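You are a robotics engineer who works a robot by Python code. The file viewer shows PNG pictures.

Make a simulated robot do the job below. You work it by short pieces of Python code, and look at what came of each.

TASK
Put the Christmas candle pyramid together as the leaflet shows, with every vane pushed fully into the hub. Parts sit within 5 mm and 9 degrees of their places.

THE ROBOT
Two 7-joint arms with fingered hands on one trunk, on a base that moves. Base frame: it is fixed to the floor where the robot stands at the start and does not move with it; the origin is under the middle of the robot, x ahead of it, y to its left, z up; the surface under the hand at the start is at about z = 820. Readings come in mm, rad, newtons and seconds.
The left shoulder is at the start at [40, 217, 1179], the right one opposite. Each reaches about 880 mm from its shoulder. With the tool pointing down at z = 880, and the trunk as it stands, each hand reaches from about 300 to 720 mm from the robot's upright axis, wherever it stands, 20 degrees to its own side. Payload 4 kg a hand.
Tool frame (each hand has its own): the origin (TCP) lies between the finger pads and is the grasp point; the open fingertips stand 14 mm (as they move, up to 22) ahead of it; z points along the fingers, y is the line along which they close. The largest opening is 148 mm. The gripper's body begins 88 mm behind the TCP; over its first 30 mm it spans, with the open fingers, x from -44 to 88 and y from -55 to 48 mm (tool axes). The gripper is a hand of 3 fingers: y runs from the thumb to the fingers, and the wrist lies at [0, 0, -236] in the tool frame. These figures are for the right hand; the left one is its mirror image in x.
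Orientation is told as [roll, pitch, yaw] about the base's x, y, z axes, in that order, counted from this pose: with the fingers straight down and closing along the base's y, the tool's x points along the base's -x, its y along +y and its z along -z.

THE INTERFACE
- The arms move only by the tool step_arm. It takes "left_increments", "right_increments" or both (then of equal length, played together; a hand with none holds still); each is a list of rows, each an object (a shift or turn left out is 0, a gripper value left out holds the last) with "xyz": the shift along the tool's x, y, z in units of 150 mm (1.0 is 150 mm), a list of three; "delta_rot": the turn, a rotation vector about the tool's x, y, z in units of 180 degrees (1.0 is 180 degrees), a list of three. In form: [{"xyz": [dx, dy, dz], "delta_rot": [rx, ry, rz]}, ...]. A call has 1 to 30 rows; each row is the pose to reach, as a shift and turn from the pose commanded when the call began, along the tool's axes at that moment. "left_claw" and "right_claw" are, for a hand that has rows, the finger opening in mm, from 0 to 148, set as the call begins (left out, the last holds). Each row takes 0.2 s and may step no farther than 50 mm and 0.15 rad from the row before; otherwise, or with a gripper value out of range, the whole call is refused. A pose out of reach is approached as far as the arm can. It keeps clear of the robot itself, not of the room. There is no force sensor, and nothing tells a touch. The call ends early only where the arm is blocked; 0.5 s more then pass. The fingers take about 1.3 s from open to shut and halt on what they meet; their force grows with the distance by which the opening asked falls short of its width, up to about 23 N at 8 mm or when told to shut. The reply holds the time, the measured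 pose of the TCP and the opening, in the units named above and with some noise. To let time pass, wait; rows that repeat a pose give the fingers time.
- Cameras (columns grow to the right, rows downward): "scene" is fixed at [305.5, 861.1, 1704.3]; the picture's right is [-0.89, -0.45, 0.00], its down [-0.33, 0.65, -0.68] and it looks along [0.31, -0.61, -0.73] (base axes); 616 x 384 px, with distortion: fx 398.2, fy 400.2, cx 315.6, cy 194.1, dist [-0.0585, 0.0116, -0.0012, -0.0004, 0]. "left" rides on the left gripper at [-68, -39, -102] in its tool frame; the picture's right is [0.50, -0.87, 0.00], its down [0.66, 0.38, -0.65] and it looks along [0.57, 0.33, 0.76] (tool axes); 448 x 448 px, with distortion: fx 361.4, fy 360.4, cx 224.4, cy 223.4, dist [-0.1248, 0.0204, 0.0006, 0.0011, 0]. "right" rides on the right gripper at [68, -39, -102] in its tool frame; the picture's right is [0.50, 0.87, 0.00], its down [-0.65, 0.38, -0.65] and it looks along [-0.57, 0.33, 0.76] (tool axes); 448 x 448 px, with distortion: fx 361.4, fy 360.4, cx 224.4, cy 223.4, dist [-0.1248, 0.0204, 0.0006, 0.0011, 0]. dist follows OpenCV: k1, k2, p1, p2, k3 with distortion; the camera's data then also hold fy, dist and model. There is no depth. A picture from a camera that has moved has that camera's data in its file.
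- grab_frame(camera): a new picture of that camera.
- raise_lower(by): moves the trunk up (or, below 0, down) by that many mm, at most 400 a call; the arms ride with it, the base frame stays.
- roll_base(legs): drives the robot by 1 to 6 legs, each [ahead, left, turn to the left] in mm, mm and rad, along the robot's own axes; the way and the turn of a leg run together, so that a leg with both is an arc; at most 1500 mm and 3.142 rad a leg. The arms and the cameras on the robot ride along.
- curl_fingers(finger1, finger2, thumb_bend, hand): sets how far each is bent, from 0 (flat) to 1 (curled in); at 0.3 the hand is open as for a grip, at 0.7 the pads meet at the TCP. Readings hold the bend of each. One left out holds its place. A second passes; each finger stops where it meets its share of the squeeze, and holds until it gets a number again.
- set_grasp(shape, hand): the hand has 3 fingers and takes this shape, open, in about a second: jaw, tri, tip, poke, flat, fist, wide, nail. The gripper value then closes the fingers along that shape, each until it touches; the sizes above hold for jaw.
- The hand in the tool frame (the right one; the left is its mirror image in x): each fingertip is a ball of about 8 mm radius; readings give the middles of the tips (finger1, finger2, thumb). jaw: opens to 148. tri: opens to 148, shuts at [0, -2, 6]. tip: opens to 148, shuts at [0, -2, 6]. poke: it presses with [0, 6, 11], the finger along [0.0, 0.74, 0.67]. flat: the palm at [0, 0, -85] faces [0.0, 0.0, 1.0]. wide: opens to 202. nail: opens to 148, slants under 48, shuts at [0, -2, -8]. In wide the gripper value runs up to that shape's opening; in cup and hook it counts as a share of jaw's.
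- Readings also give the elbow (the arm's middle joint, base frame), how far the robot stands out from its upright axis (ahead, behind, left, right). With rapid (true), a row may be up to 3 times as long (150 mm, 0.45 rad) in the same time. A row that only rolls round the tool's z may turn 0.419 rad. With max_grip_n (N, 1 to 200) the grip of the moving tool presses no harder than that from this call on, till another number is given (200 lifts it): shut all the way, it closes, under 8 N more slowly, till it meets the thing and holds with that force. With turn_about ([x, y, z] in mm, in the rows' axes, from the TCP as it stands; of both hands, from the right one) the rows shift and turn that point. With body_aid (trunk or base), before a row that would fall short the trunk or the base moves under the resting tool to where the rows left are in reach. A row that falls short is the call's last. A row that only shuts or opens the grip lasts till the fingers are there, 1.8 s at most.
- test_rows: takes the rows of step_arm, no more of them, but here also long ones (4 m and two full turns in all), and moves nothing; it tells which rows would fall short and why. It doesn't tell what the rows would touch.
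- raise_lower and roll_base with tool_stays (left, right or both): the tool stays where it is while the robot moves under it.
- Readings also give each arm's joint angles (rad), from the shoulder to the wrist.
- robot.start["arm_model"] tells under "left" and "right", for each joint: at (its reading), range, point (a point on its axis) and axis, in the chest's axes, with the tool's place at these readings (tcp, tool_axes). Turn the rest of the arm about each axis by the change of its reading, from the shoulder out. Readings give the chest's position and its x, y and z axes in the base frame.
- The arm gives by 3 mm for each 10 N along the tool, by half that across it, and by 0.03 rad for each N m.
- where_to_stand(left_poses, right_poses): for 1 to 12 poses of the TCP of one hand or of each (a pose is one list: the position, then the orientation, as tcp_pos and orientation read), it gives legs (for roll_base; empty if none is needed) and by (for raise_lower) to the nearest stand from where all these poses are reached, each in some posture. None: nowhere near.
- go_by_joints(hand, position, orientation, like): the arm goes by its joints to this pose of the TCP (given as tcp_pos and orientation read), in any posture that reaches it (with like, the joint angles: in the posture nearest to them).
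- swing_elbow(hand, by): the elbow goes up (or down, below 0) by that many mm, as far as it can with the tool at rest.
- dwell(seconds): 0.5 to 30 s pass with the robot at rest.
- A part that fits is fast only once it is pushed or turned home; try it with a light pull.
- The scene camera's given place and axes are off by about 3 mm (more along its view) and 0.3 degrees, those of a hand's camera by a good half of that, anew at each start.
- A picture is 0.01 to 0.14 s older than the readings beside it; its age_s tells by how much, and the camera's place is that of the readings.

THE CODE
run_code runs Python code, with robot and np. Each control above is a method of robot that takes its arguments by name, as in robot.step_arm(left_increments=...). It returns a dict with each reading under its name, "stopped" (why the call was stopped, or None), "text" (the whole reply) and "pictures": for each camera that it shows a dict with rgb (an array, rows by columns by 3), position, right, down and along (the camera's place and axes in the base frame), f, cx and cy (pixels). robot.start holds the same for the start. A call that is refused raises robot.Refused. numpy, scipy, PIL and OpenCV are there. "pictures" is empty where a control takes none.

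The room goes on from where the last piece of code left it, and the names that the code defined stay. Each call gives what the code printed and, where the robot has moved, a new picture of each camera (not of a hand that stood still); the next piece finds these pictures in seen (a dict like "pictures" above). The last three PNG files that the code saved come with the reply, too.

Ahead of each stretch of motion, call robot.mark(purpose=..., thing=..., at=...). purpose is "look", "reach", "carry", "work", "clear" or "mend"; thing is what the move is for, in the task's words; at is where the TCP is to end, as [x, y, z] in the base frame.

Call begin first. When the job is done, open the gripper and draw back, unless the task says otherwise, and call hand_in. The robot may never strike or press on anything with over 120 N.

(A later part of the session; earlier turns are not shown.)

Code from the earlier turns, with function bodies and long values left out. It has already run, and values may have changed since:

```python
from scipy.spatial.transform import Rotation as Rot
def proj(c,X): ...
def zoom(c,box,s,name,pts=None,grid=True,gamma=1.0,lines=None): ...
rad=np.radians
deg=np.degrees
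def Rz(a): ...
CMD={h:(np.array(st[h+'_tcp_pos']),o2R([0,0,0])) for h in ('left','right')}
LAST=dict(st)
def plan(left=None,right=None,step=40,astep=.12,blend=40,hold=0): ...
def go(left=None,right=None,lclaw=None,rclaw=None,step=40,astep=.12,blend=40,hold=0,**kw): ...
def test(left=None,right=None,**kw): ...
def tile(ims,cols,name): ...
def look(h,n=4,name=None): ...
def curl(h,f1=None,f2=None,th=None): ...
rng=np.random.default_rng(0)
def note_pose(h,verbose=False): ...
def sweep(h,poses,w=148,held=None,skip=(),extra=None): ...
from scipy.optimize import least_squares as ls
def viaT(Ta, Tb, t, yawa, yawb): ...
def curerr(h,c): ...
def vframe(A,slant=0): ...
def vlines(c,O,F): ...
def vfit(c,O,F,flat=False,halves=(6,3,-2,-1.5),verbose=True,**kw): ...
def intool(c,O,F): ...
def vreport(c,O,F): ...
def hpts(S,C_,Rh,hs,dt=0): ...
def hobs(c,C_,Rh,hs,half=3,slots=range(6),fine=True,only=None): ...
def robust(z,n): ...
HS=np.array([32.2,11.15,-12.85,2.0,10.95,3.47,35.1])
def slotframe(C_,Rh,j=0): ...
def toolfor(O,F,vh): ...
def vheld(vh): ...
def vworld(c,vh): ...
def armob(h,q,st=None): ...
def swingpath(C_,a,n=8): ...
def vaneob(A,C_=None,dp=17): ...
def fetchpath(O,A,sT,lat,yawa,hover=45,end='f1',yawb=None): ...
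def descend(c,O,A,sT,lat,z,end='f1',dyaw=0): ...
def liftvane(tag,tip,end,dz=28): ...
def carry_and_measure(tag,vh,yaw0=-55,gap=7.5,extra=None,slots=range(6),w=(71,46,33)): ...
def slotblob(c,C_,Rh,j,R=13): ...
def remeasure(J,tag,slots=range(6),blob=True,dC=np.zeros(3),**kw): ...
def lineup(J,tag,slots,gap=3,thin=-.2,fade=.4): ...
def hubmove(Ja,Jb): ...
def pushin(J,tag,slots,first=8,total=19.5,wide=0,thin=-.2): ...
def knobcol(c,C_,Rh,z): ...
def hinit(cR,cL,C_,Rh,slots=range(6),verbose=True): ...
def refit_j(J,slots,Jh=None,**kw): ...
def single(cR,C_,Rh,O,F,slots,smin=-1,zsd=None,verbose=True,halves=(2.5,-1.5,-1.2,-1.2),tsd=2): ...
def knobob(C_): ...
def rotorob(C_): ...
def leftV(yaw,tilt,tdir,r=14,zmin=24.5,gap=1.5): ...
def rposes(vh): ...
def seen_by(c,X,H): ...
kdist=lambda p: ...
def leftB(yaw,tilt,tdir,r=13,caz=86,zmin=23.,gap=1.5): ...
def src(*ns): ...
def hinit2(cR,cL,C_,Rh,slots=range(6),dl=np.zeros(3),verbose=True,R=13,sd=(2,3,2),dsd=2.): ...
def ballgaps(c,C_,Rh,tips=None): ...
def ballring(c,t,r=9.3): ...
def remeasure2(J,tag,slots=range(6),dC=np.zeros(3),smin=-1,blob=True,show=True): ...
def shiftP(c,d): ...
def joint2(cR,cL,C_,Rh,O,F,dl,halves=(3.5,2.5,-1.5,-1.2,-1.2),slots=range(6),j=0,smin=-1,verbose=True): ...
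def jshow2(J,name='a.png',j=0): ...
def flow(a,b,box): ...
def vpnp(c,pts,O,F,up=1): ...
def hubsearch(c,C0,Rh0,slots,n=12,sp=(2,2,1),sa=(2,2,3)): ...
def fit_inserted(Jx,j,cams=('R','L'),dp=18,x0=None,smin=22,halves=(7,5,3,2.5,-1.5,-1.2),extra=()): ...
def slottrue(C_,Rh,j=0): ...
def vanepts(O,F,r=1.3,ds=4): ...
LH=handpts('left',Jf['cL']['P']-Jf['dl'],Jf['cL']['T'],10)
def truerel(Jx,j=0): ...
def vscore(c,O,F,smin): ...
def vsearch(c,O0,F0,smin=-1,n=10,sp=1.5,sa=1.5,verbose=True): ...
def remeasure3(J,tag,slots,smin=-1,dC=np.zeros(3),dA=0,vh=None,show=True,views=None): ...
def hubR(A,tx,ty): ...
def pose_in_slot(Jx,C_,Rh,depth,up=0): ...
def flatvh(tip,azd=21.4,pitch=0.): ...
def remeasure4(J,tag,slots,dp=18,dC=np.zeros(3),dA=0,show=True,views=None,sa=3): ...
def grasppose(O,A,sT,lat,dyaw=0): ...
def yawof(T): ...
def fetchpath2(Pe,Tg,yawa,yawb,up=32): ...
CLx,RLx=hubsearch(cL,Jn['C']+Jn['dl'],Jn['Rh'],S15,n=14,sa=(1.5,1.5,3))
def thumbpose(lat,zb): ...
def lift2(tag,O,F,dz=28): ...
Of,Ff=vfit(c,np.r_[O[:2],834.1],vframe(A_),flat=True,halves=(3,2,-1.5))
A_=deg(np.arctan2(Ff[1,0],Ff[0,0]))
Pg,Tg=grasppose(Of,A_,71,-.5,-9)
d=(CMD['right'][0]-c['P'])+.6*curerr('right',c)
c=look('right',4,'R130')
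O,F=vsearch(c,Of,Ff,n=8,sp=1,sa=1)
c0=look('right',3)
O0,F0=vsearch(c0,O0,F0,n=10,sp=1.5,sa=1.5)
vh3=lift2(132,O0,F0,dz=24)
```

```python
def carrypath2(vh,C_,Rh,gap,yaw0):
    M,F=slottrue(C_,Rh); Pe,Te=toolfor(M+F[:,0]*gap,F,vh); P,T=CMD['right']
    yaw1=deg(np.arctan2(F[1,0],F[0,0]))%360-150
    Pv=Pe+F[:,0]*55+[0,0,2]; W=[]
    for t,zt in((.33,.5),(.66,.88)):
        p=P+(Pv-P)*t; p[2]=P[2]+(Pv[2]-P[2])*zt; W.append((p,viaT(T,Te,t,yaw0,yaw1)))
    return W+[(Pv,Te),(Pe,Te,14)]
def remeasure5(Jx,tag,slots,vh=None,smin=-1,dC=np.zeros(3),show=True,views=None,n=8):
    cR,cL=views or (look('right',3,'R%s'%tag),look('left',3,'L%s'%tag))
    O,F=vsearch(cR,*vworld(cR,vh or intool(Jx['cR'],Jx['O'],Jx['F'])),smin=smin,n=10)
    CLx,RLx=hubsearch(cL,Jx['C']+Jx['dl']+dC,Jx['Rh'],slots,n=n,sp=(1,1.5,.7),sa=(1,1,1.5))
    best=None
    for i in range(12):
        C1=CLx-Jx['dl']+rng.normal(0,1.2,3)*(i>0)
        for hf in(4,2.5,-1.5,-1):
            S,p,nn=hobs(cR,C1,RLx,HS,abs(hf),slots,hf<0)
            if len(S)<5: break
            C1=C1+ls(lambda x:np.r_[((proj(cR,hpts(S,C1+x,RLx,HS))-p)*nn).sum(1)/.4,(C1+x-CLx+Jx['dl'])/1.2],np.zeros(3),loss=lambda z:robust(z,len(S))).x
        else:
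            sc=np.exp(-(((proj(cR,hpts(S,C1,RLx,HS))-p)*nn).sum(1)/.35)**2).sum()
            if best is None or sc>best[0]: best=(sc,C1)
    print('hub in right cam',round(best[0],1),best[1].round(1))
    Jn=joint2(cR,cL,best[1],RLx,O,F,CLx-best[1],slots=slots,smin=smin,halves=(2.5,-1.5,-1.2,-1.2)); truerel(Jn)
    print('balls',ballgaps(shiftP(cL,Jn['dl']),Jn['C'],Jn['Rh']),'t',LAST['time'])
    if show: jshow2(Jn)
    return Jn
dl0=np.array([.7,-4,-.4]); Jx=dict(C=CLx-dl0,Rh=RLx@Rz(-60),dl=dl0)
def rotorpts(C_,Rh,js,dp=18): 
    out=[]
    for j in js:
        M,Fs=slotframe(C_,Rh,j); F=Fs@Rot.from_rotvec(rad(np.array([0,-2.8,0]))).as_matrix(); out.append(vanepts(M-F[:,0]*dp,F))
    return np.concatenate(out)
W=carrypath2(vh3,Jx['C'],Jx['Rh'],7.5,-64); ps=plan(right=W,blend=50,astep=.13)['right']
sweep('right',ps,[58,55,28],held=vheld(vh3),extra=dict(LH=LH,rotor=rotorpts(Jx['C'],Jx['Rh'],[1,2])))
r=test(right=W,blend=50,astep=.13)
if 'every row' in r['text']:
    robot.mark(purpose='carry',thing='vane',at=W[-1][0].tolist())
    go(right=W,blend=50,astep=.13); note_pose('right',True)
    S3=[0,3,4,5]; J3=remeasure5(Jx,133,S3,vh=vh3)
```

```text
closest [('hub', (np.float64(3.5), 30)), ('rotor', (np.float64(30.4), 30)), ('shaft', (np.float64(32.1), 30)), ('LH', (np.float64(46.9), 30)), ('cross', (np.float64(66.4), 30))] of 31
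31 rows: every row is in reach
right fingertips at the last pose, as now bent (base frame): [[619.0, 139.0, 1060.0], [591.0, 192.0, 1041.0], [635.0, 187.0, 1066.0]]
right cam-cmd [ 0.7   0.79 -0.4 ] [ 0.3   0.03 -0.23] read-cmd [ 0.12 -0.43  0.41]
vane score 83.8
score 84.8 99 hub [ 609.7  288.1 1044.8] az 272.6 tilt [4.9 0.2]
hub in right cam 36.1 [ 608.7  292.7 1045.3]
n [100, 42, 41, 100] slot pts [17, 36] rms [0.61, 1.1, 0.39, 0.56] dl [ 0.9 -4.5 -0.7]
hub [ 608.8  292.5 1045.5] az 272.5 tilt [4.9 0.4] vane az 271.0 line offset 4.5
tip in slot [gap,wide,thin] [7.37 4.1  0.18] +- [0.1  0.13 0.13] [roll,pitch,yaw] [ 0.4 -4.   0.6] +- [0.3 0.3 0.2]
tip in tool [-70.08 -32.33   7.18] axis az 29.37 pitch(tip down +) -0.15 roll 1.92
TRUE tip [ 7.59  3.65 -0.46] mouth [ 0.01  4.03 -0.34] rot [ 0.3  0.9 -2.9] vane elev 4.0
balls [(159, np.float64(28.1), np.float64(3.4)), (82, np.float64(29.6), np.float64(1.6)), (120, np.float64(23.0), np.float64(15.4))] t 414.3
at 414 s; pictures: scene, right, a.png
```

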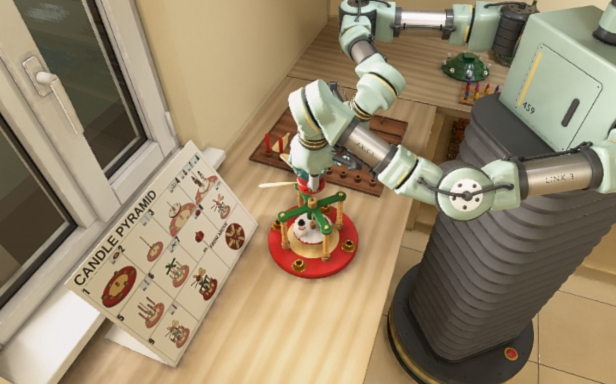

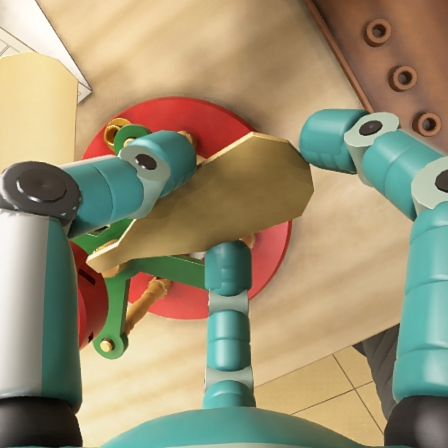

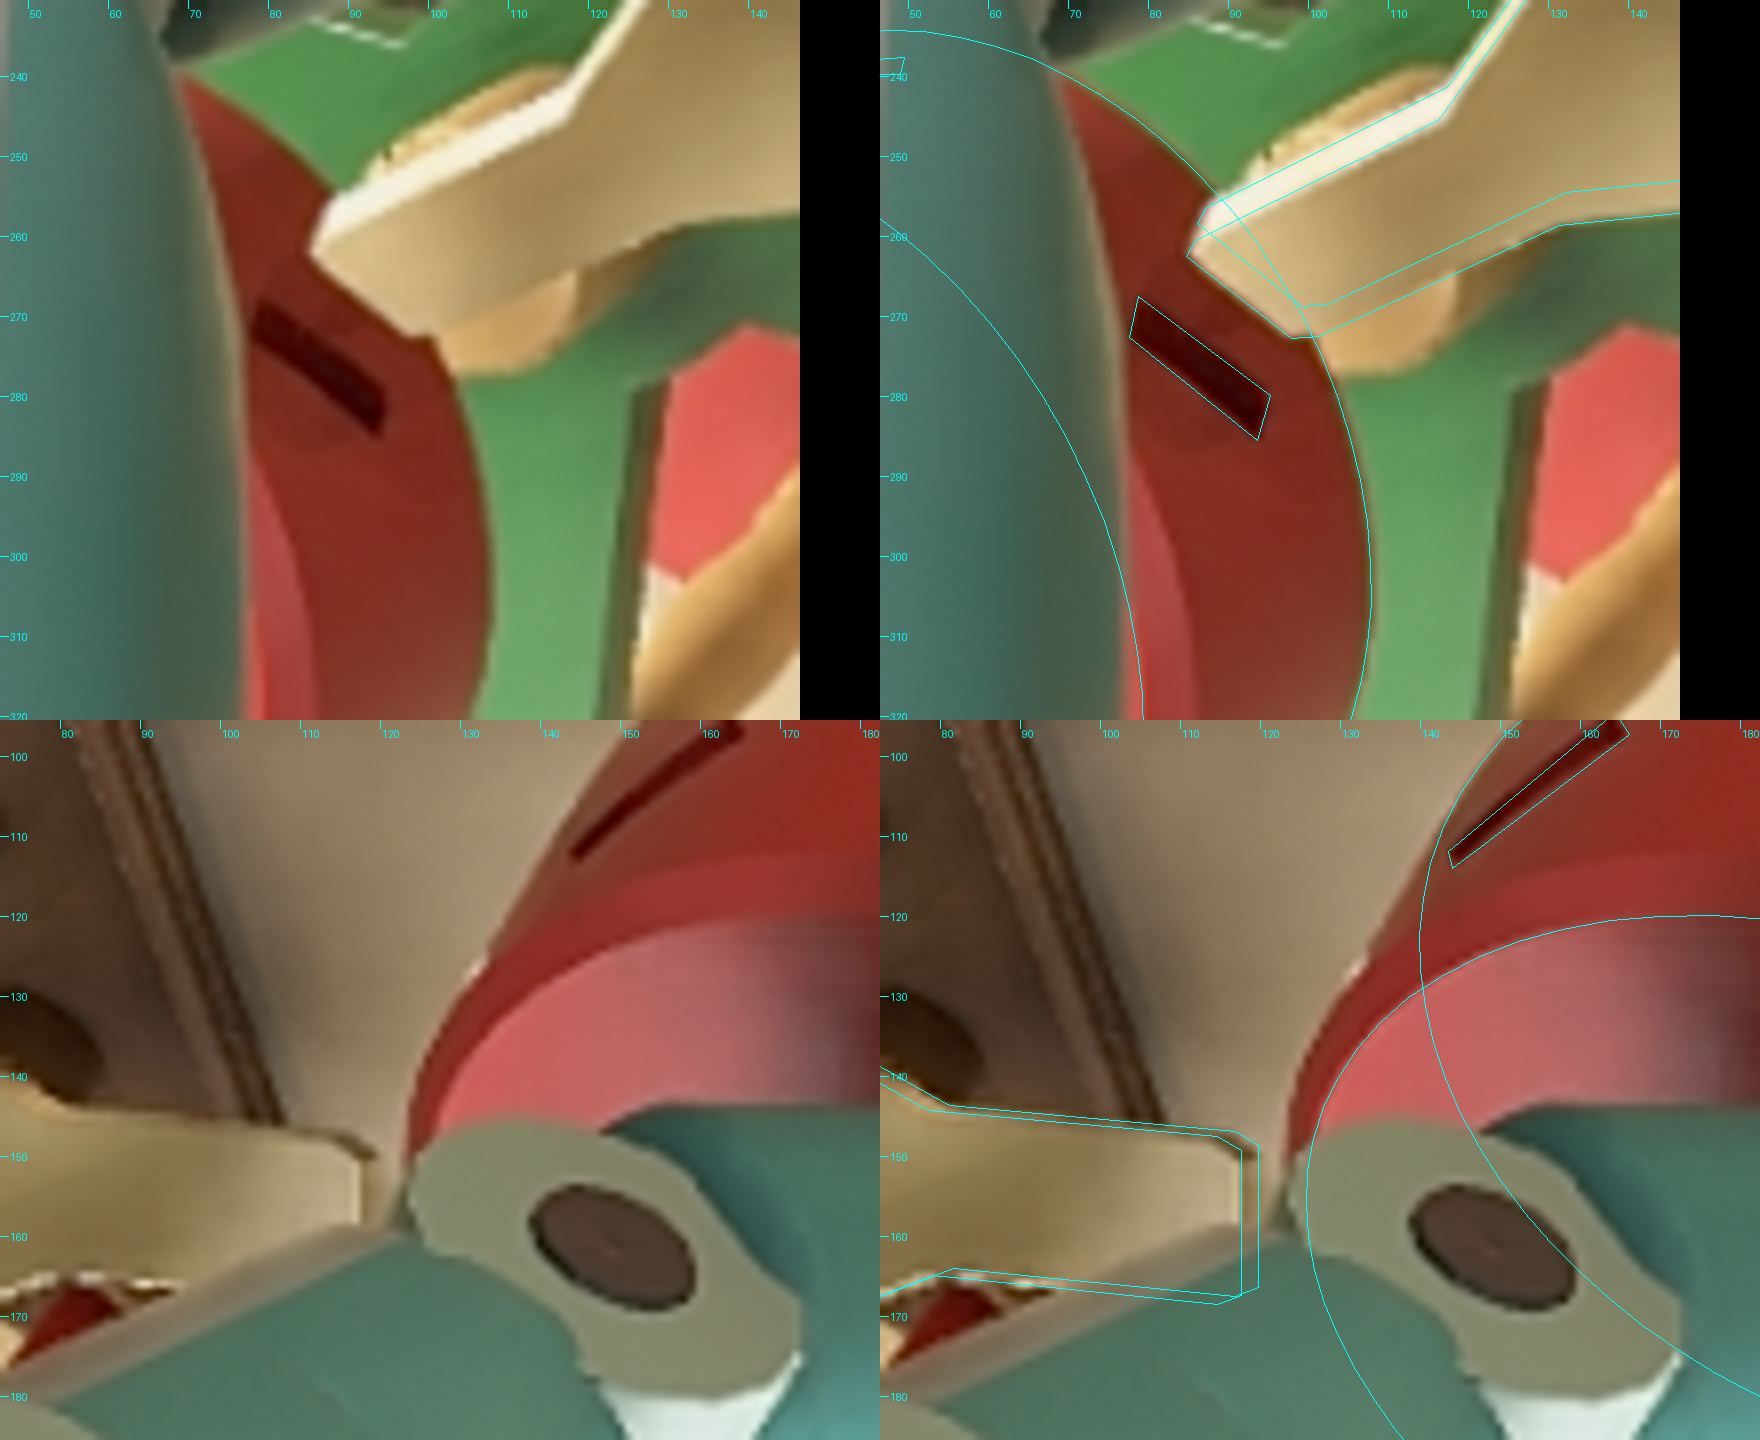

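```python
def target2(Jx,gap,wide=0.05,thin=.1,kr=1.):
    M,Ft=slottrue(Jx['C'],Jx['Rh']); Od=M+Ft@[gap,wide,thin]; Rw=Rot.from_rotvec(Rot.from_matrix(Ft@Jx['F'].T).as_rotvec()*kr).as_matrix()
    P,T=CMD['right']; Pa=Jx['cR']['P']; Pn=Od+Rw@(Pa-Jx['O']); return P+(Pn-Pa),Rw@T,Ft
def lineup2(Jx,tag,slots,gap=2.2,fade=.4,kr=1.,**kw):
    P1,T1,Ft=target2(Jx,gap,kr=kr,**kw); P1=P1+fade*curerr('right',Jx['cR'])
    robot.mark(purpose='carry',thing='vane',at=P1.tolist())
    go(right=[(P1,T1,3)],astep=.03)
    return remeasure5(Jx,tag,slots,n=3)
J3b=lineup2(J3,134,S3,gap=2.5,wide=-.3)
```

```text
vane score 88.3
score 84.8 98 hub [ 609.7  288.  1045.1] az 272.6 tilt [4.9 0.3]
hub in right cam 29.0 [ 608.8  292.9 1044.5]
n [103, 45, 29, 99] slot pts [7, 35] rms [0.44, 1.02, 0.8, 0.52] dl [ 0.8 -5.   0.1]
hub [ 609.1  292.8 1044.7] az 272.4 tilt [5.  0.4] vane az 273.1 line offset -1.2
tip in slot [gap,wide,thin] [2.75 0.06 1.72] +- [0.09 0.11 0.14] [roll,pitch,yaw] [-0.1 -5.   3.6] +- [0.3 0.3 0.2]
tip in tool [-70.14 -32.3    7.3 ] axis az 29.43 pitch(tip down +) -0.23 roll 1.79
TRUE tip [ 2.88 -0.11  1.48] mouth [ 0.   -0.12  1.48] rot [-0.1 -0.1  0.2] vane elev 6.3
balls [(158, np.float64(28.1), np.float64(3.6)), (82, np.float64(29.6), np.float64(2.0)), (120, np.float64(23.0), np.float64(15.7))] t 415.5
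at 416 s; pictures: scene, right, a.png
```

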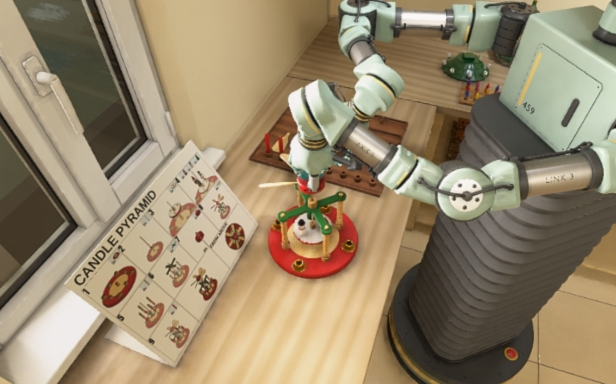

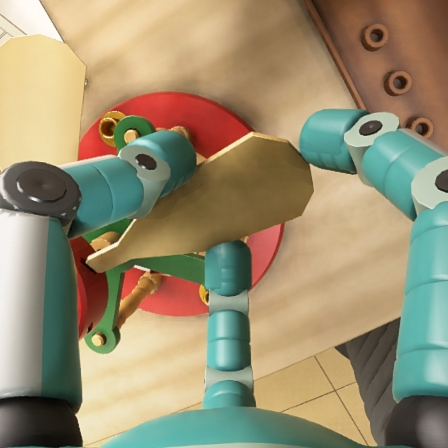

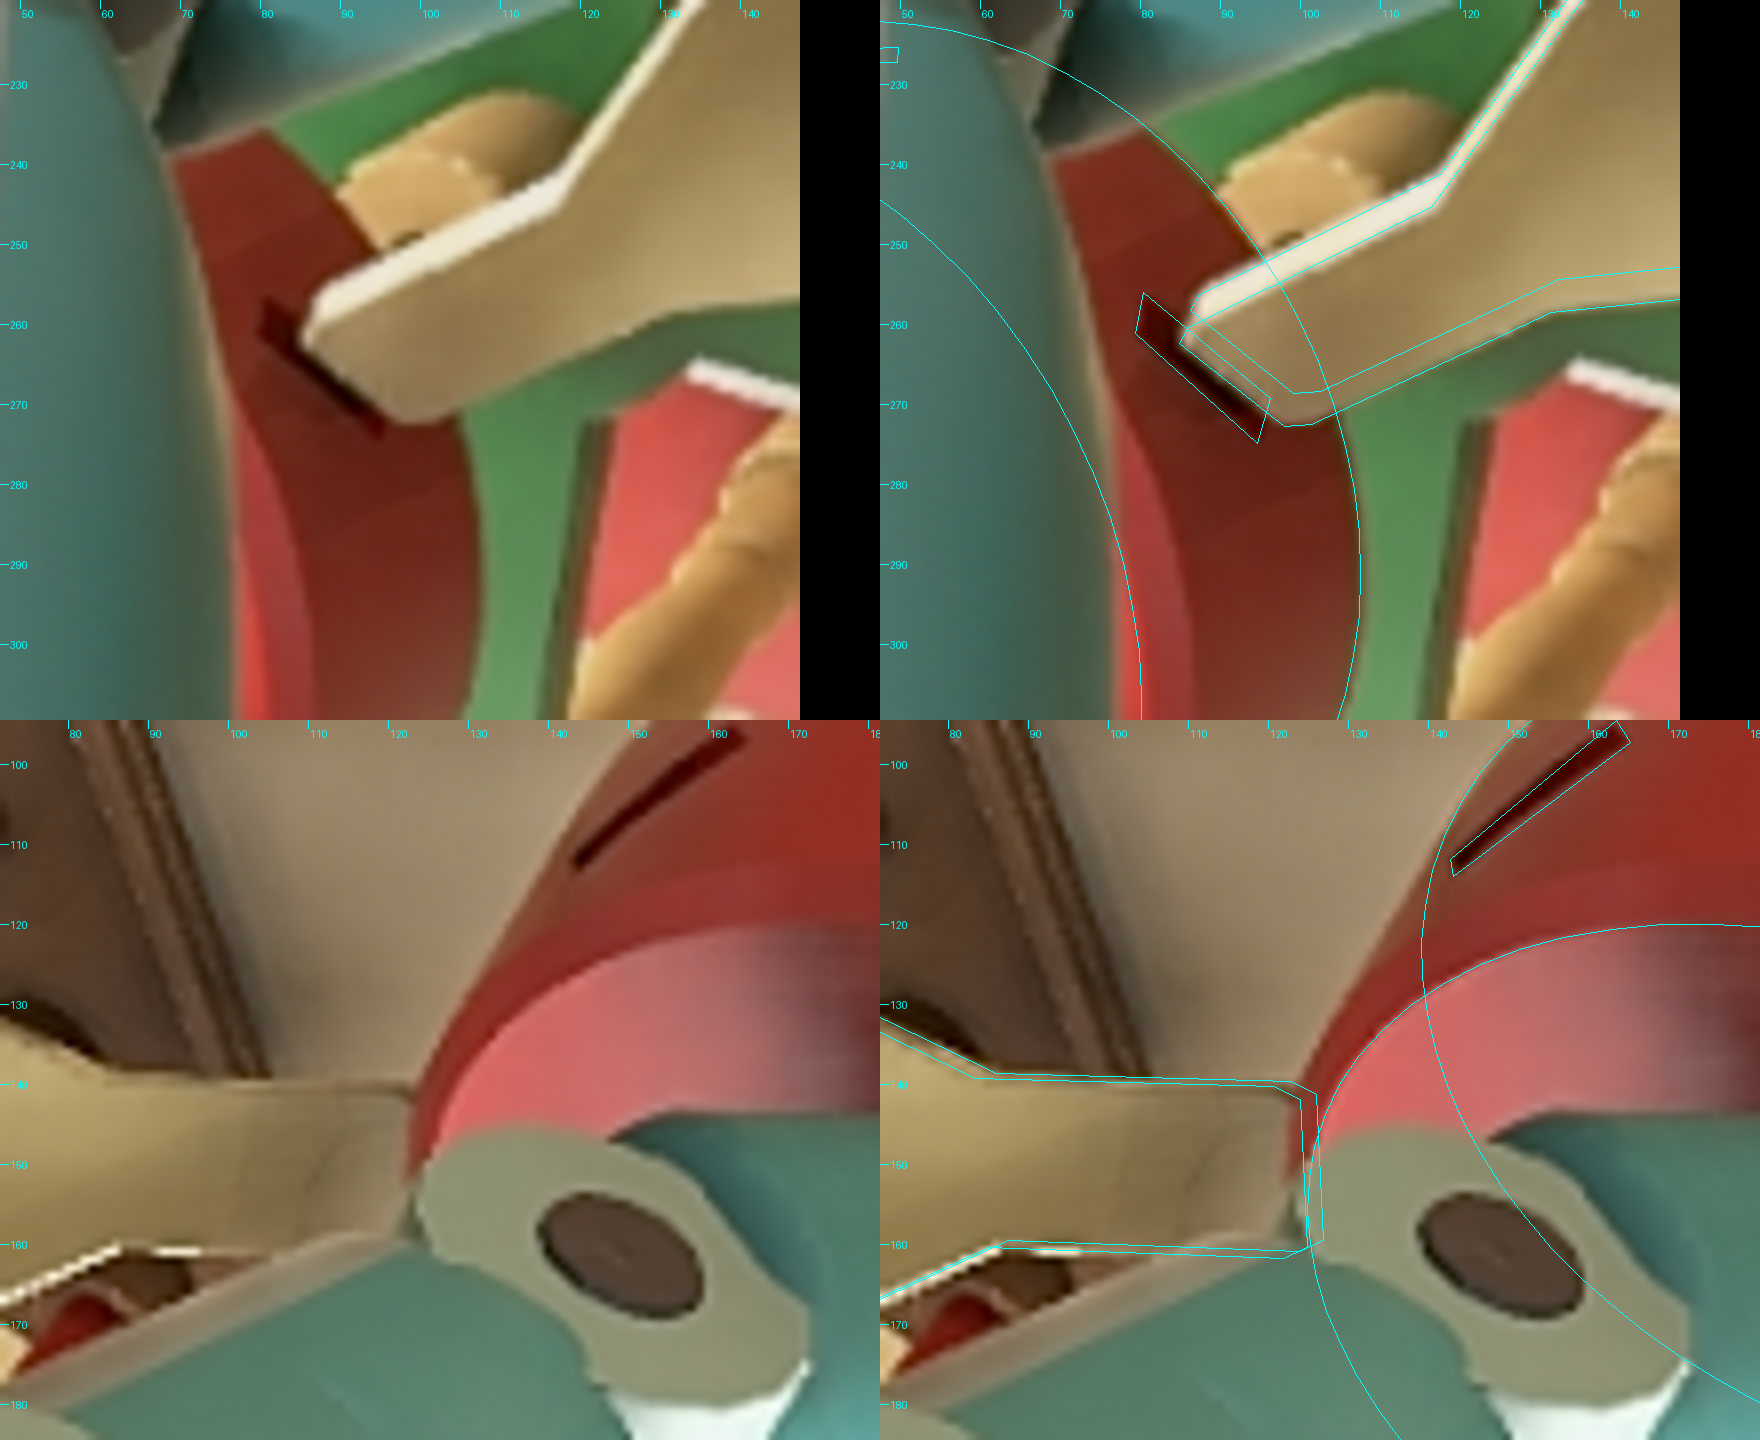

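```python
J3c=lineup2(J3b,135,S3,gap=1.2,fade=0,kr=0)
```

```text
vane score 89.4
score 87.0 100 hub [ 609.8  288.  1044.7] az 272.6 tilt [5.  0.2]
hub in right cam 27.0 [ 609.1  293.4 1043.6]
n [105, 39, 31, 101] slot pts [2, 36] rms [0.47, 0.89, 0.55, 0.47] dl [ 0.6 -5.2  0.8]
hub [ 609.2  293.2 1043.9] az 272.6 tilt [4.9 0.2] vane az 273.1 line offset -1.2
tip in slot [gap,wide,thin] [ 0.77 -0.88  0.18] +- [0.12 0.11 0.17] [roll,pitch,yaw] [-0.2 -5.4  3.7] +- [0.3 0.3 0.2]
tip in tool [-70.16 -32.25   7.39] axis az 29.31 pitch(tip down +) -0.05 roll 1.81
TRUE tip [ 0.73 -0.92  0.11] mouth [ 0.   -0.93  0.11] rot [-0.2 -0.5  0.3] vane elev 6.5
balls [(159, np.float64(28.1), np.float64(3.5)), (82, np.float64(29.5), np.float64(1.9)), (120, np.float64(22.9), np.float64(15.6))] t 416.3
at 416 s; pictures: scene, a.png
```

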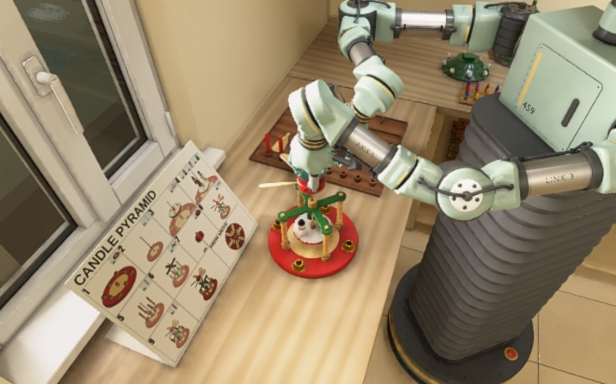

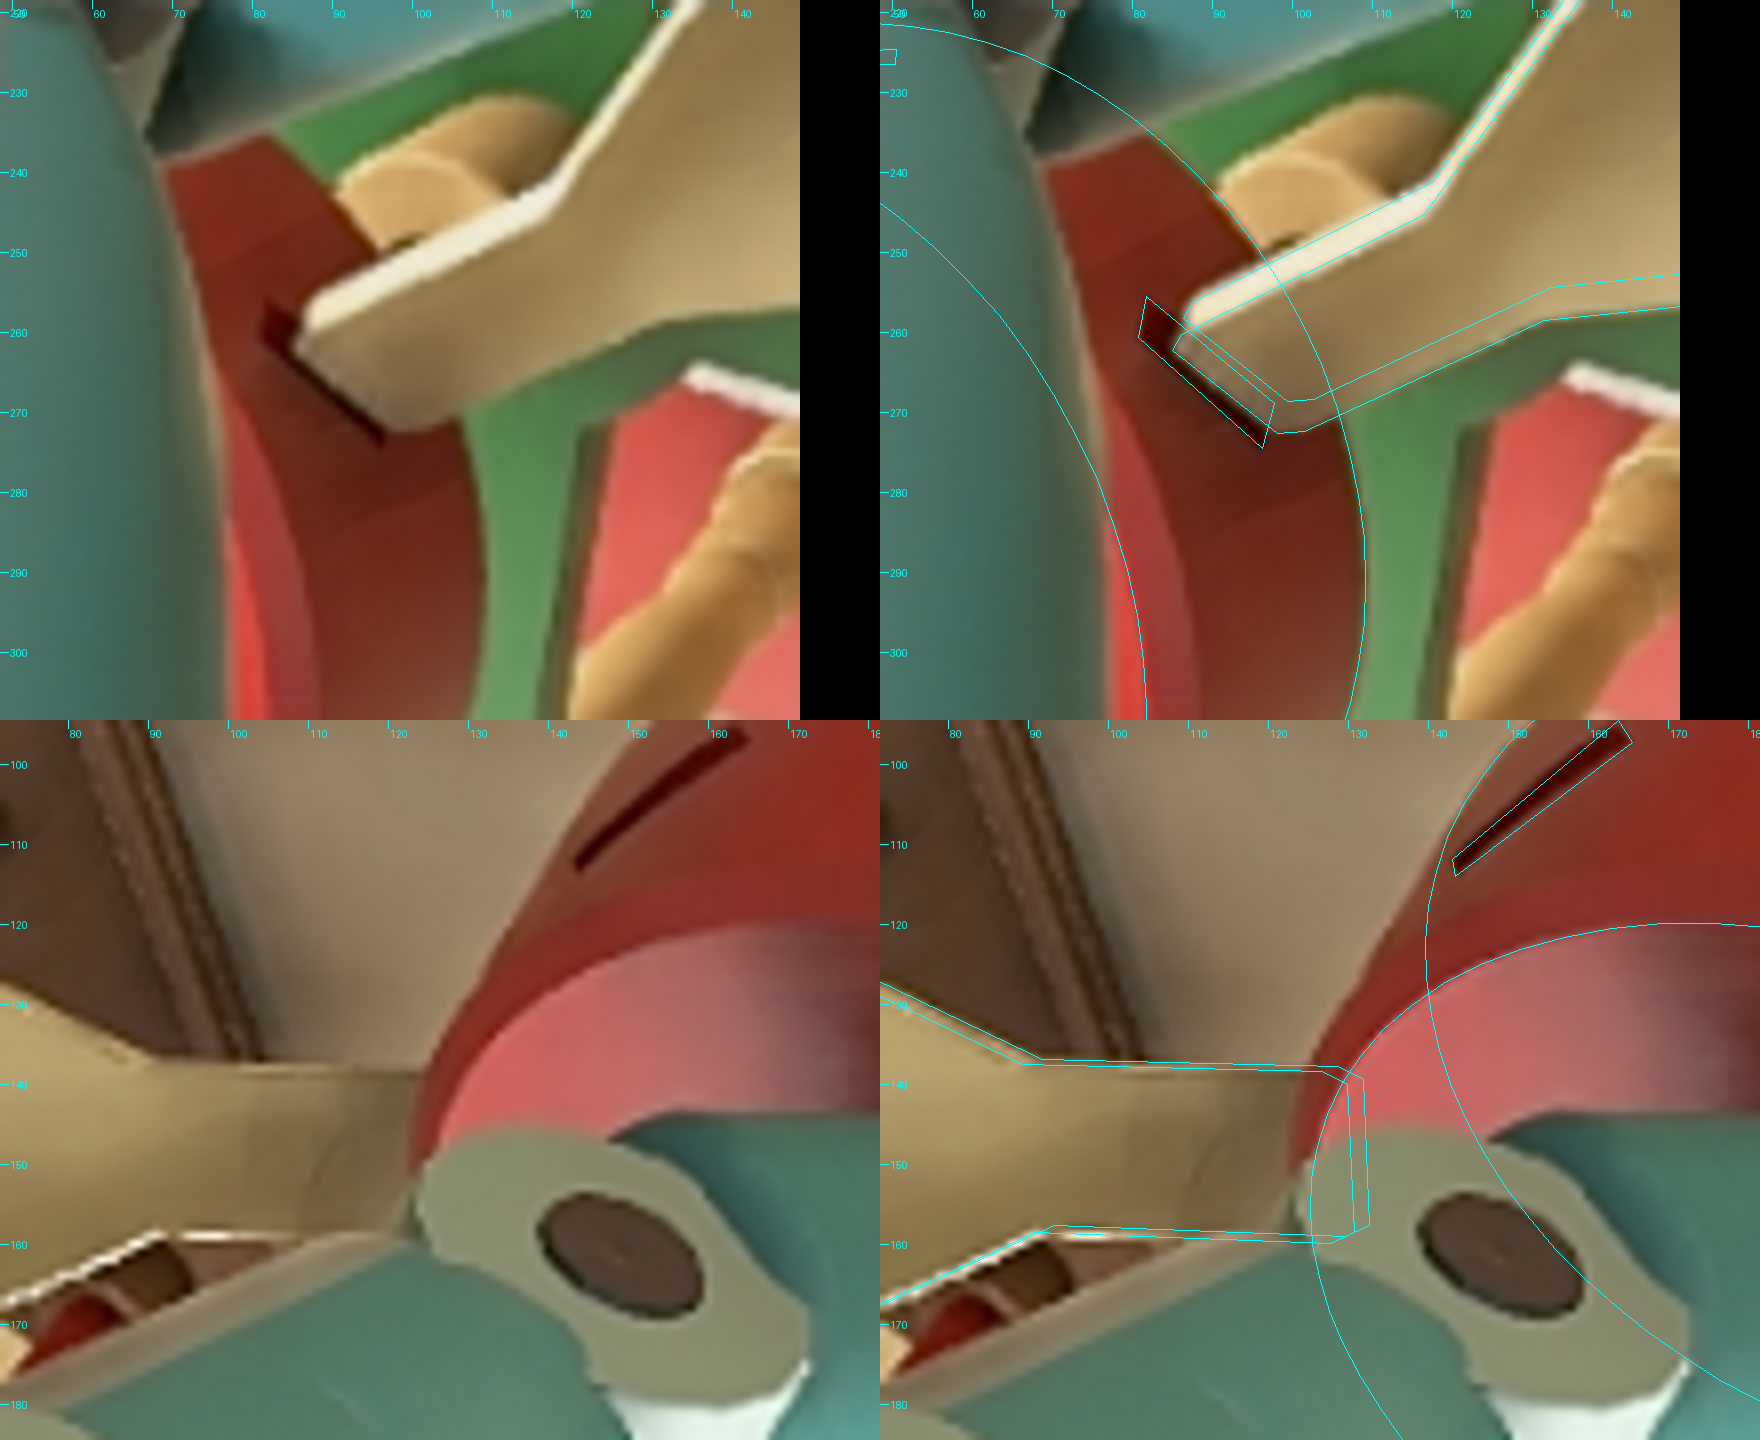

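```python
P0,T0=CMD['right']; P1,_,Ft=target2(J3c,.4,kr=0,wide=-.05); P2,_,_=target2(J3c,-1,kr=0,wide=.05); P3,_,_=target2(J3c,-9,kr=0)
robot.mark(purpose='work',thing='vane',at=(P3-Ft[:,0]*10).tolist())
go(right=[(P1,T0,.9),(P2,T0,1.),(P3,T0,2.)],blend=.1)
S3b=[3,4,5]; J3d=remeasure5(J3c,136,S3b,smin=11,n=5)
```

```text
vane score 68.7
score 85.3 98 hub [ 609.8  288.1 1045. ] az 273.1 tilt [5.  0.3]
hub in right cam 40.5 [ 608.7  293.1 1044.9]
n [80, 23, 47, 98] slot pts [0, 36] rms [0.63, 0.27, 0.41, 0.47] dl [ 0.8 -4.5 -0.1]
hub [ 608.9  292.7 1045.4] az 273.2 tilt [4.8 0.3] vane az 273.1 line offset 0.1
tip in slot [gap,wide,thin] [-8.24 -0.15 -0.37] +- [0.14 0.15 0.15] [roll,pitch,yaw] [-0.8 -5.5  3. ] +- [0.4 0.3 0.2]
tip in tool [-70.16 -32.29   7.54] axis az 29.51 pitch(tip down +) -0.16 roll 1.48
TRUE tip [-8.24  0.34  0.34] mouth [-0.    0.28  0.41] rot [-0.8 -0.5 -0.4] vane elev 6.3
balls [(159, np.float64(27.7), np.float64(3.1)), (82, np.float64(29.1), np.float64(1.4)), (120, np.float64(22.5), np.float64(15.2))] t 418.2
at 418 s; pictures: scene, right, a.png
```

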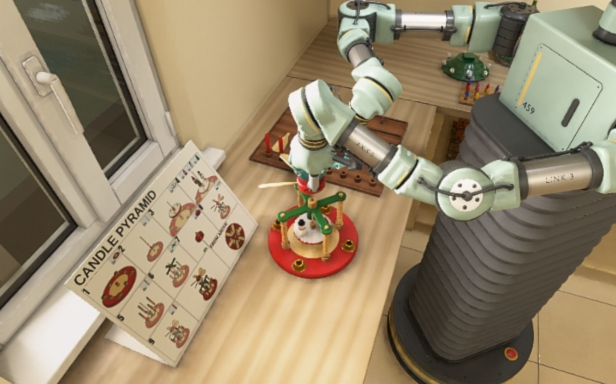

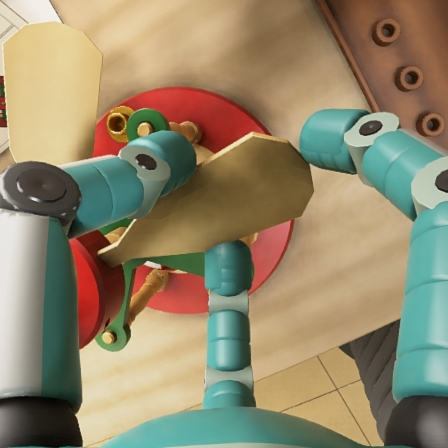

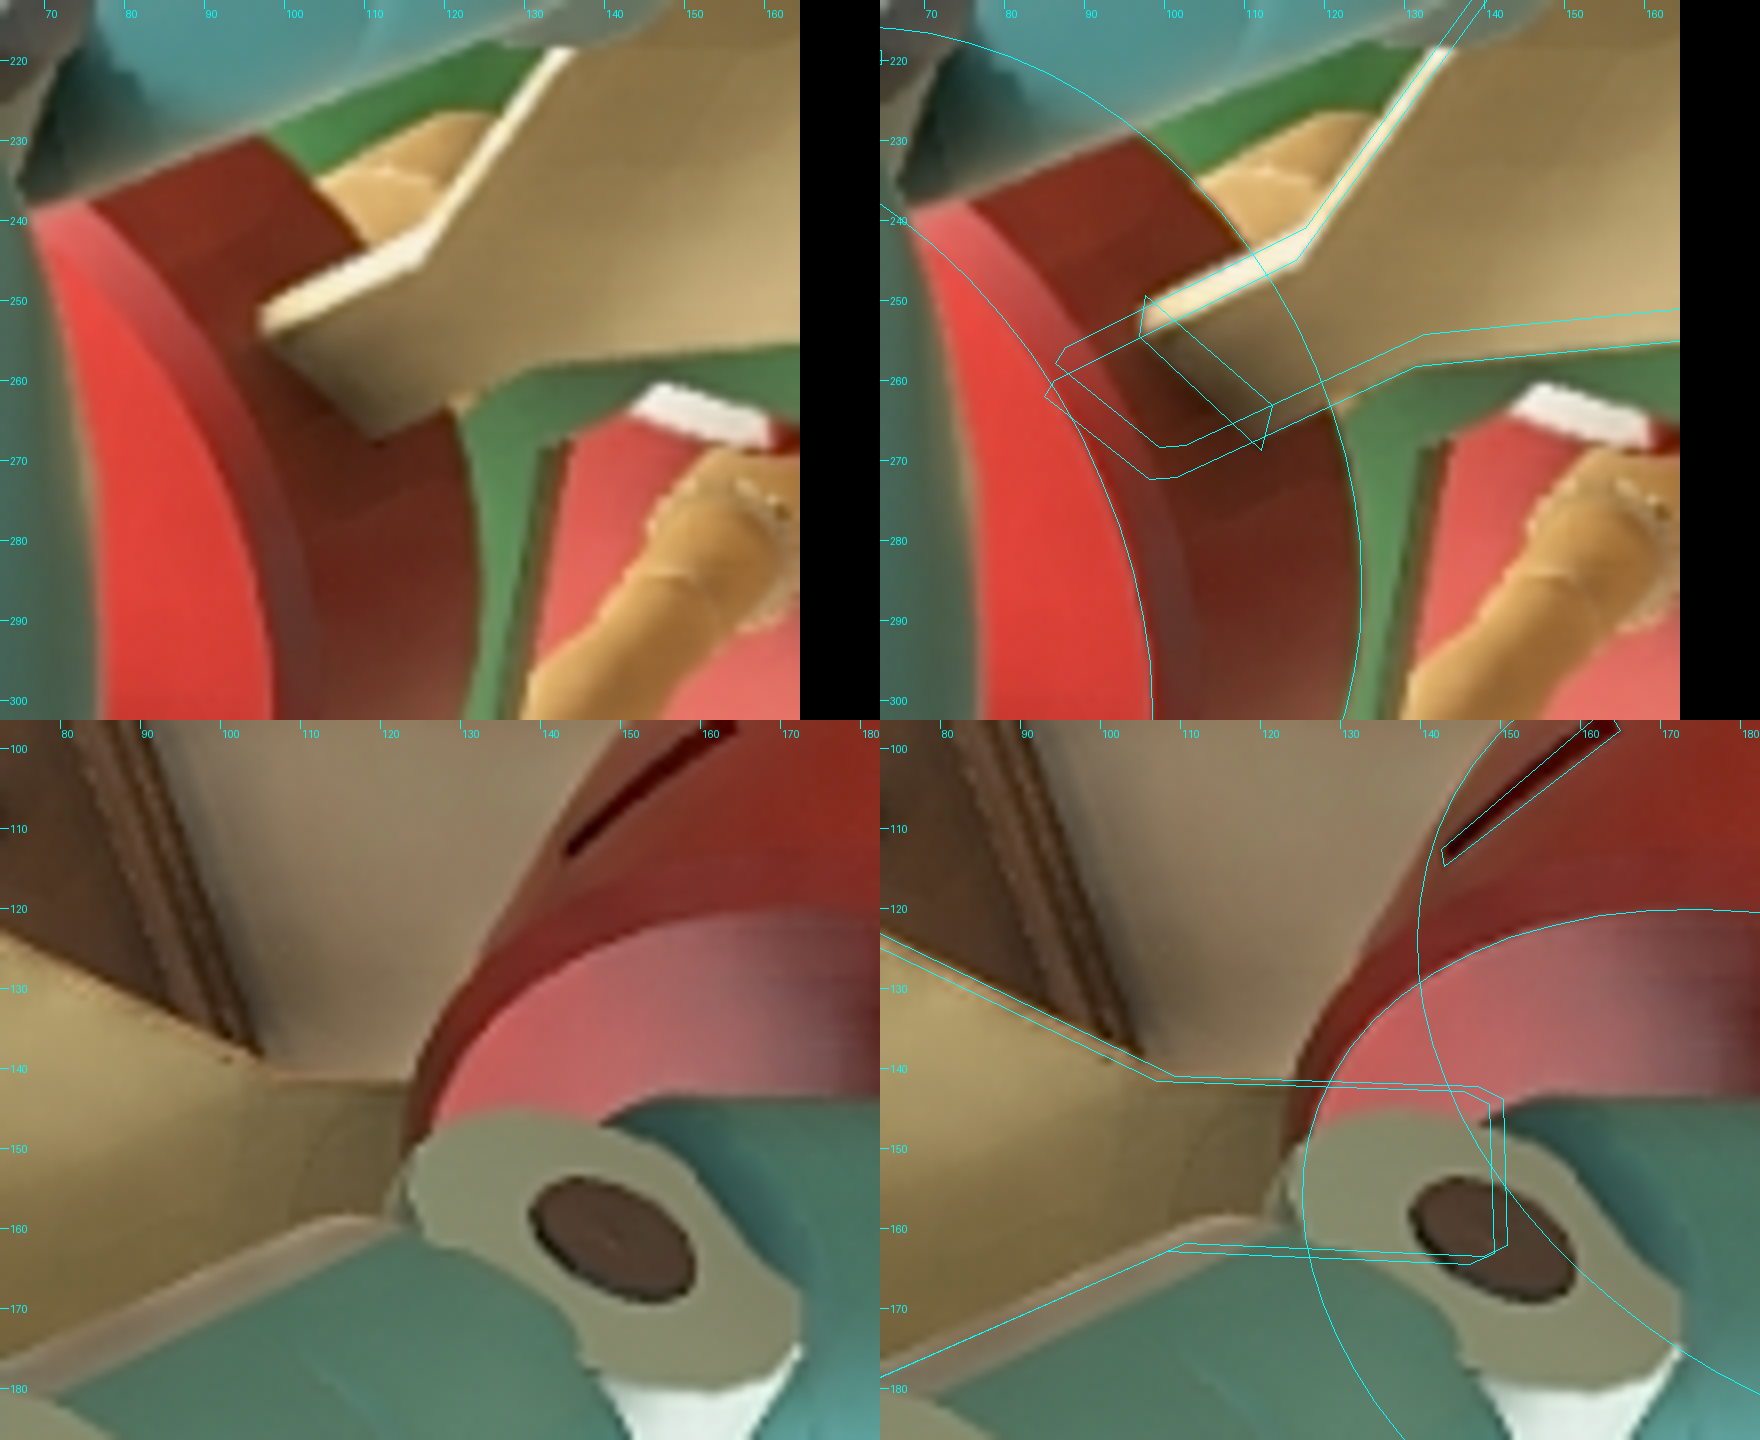

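```python
P0,T0=CMD['right']; P1,_,Ft=target2(J3d,-18,kr=0,thin=.1); P2,_,_=target2(J3d,-22.5,kr=0,thin=.1)
robot.mark(purpose='work',thing='vane',at=P2.tolist())
go(right=[(P1,T0,2.5),(P2+[0,0,-.4],T0,1.6)],blend=.1)
J3e=remeasure5(J3d,137,S3b,smin=21,n=8,dC=np.array([0,2.,0]))
a,b=L136,L137; print('leaflet',flow(a,b,(260,240,350,400)),'holder',flow(a,b,(365,0,425,40)),'f2',flow(a,b,(195,195,252,300)),'post',flow(a,b,(305,135,340,160)))
```

```text
vane score 45.9
score 75.3 84 hub [ 609.6  291.7 1045.1] az 273.5 tilt [ 4.1 -0.6]
hub in right cam 43.5 [ 609.1  296.1 1043.4]
n [57, 34, 55, 83] slot pts [0, 32] rms [0.51, 0.36, 0.55, 0.42] dl [ 0.4 -4.3  1.7]
hub [ 609.1  296.1 1043.6] az 273.6 tilt [ 4.  -0.7] vane az 273.2 line offset -0.2
tip in slot [gap,wide,thin] [-18.08  -1.11  -1.3 ] +- [0.14 0.14 0.18] [roll,pitch,yaw] [-1.2 -6.   3.2] +- [0.3 0.3 0.2]
tip in tool [-69.46 -31.75   6.95] axis az 29.49 pitch(tip down +) -0.74 roll 1.98
TRUE tip [-18.16  -0.02   0.25] mouth [-0.   -0.09  0.59] rot [-1.2 -1.1 -0.2] vane elev 5.8
balls [(169, np.float64(28.0), np.float64(2.0)), (80, np.float64(28.8), np.float64(-1.1)), (123, np.float64(22.4), np.float64(12.5))] t 420.2
leaflet (array([-0.06, -0.24]), 0.977) holder (array([-0.32, -0.12]), 0.991) f2 (array([2.01, 0.11]), 0.893) post (array([1.7 , 1.12]), 0.991)
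at 420 s; pictures: scene, right, a.png
```

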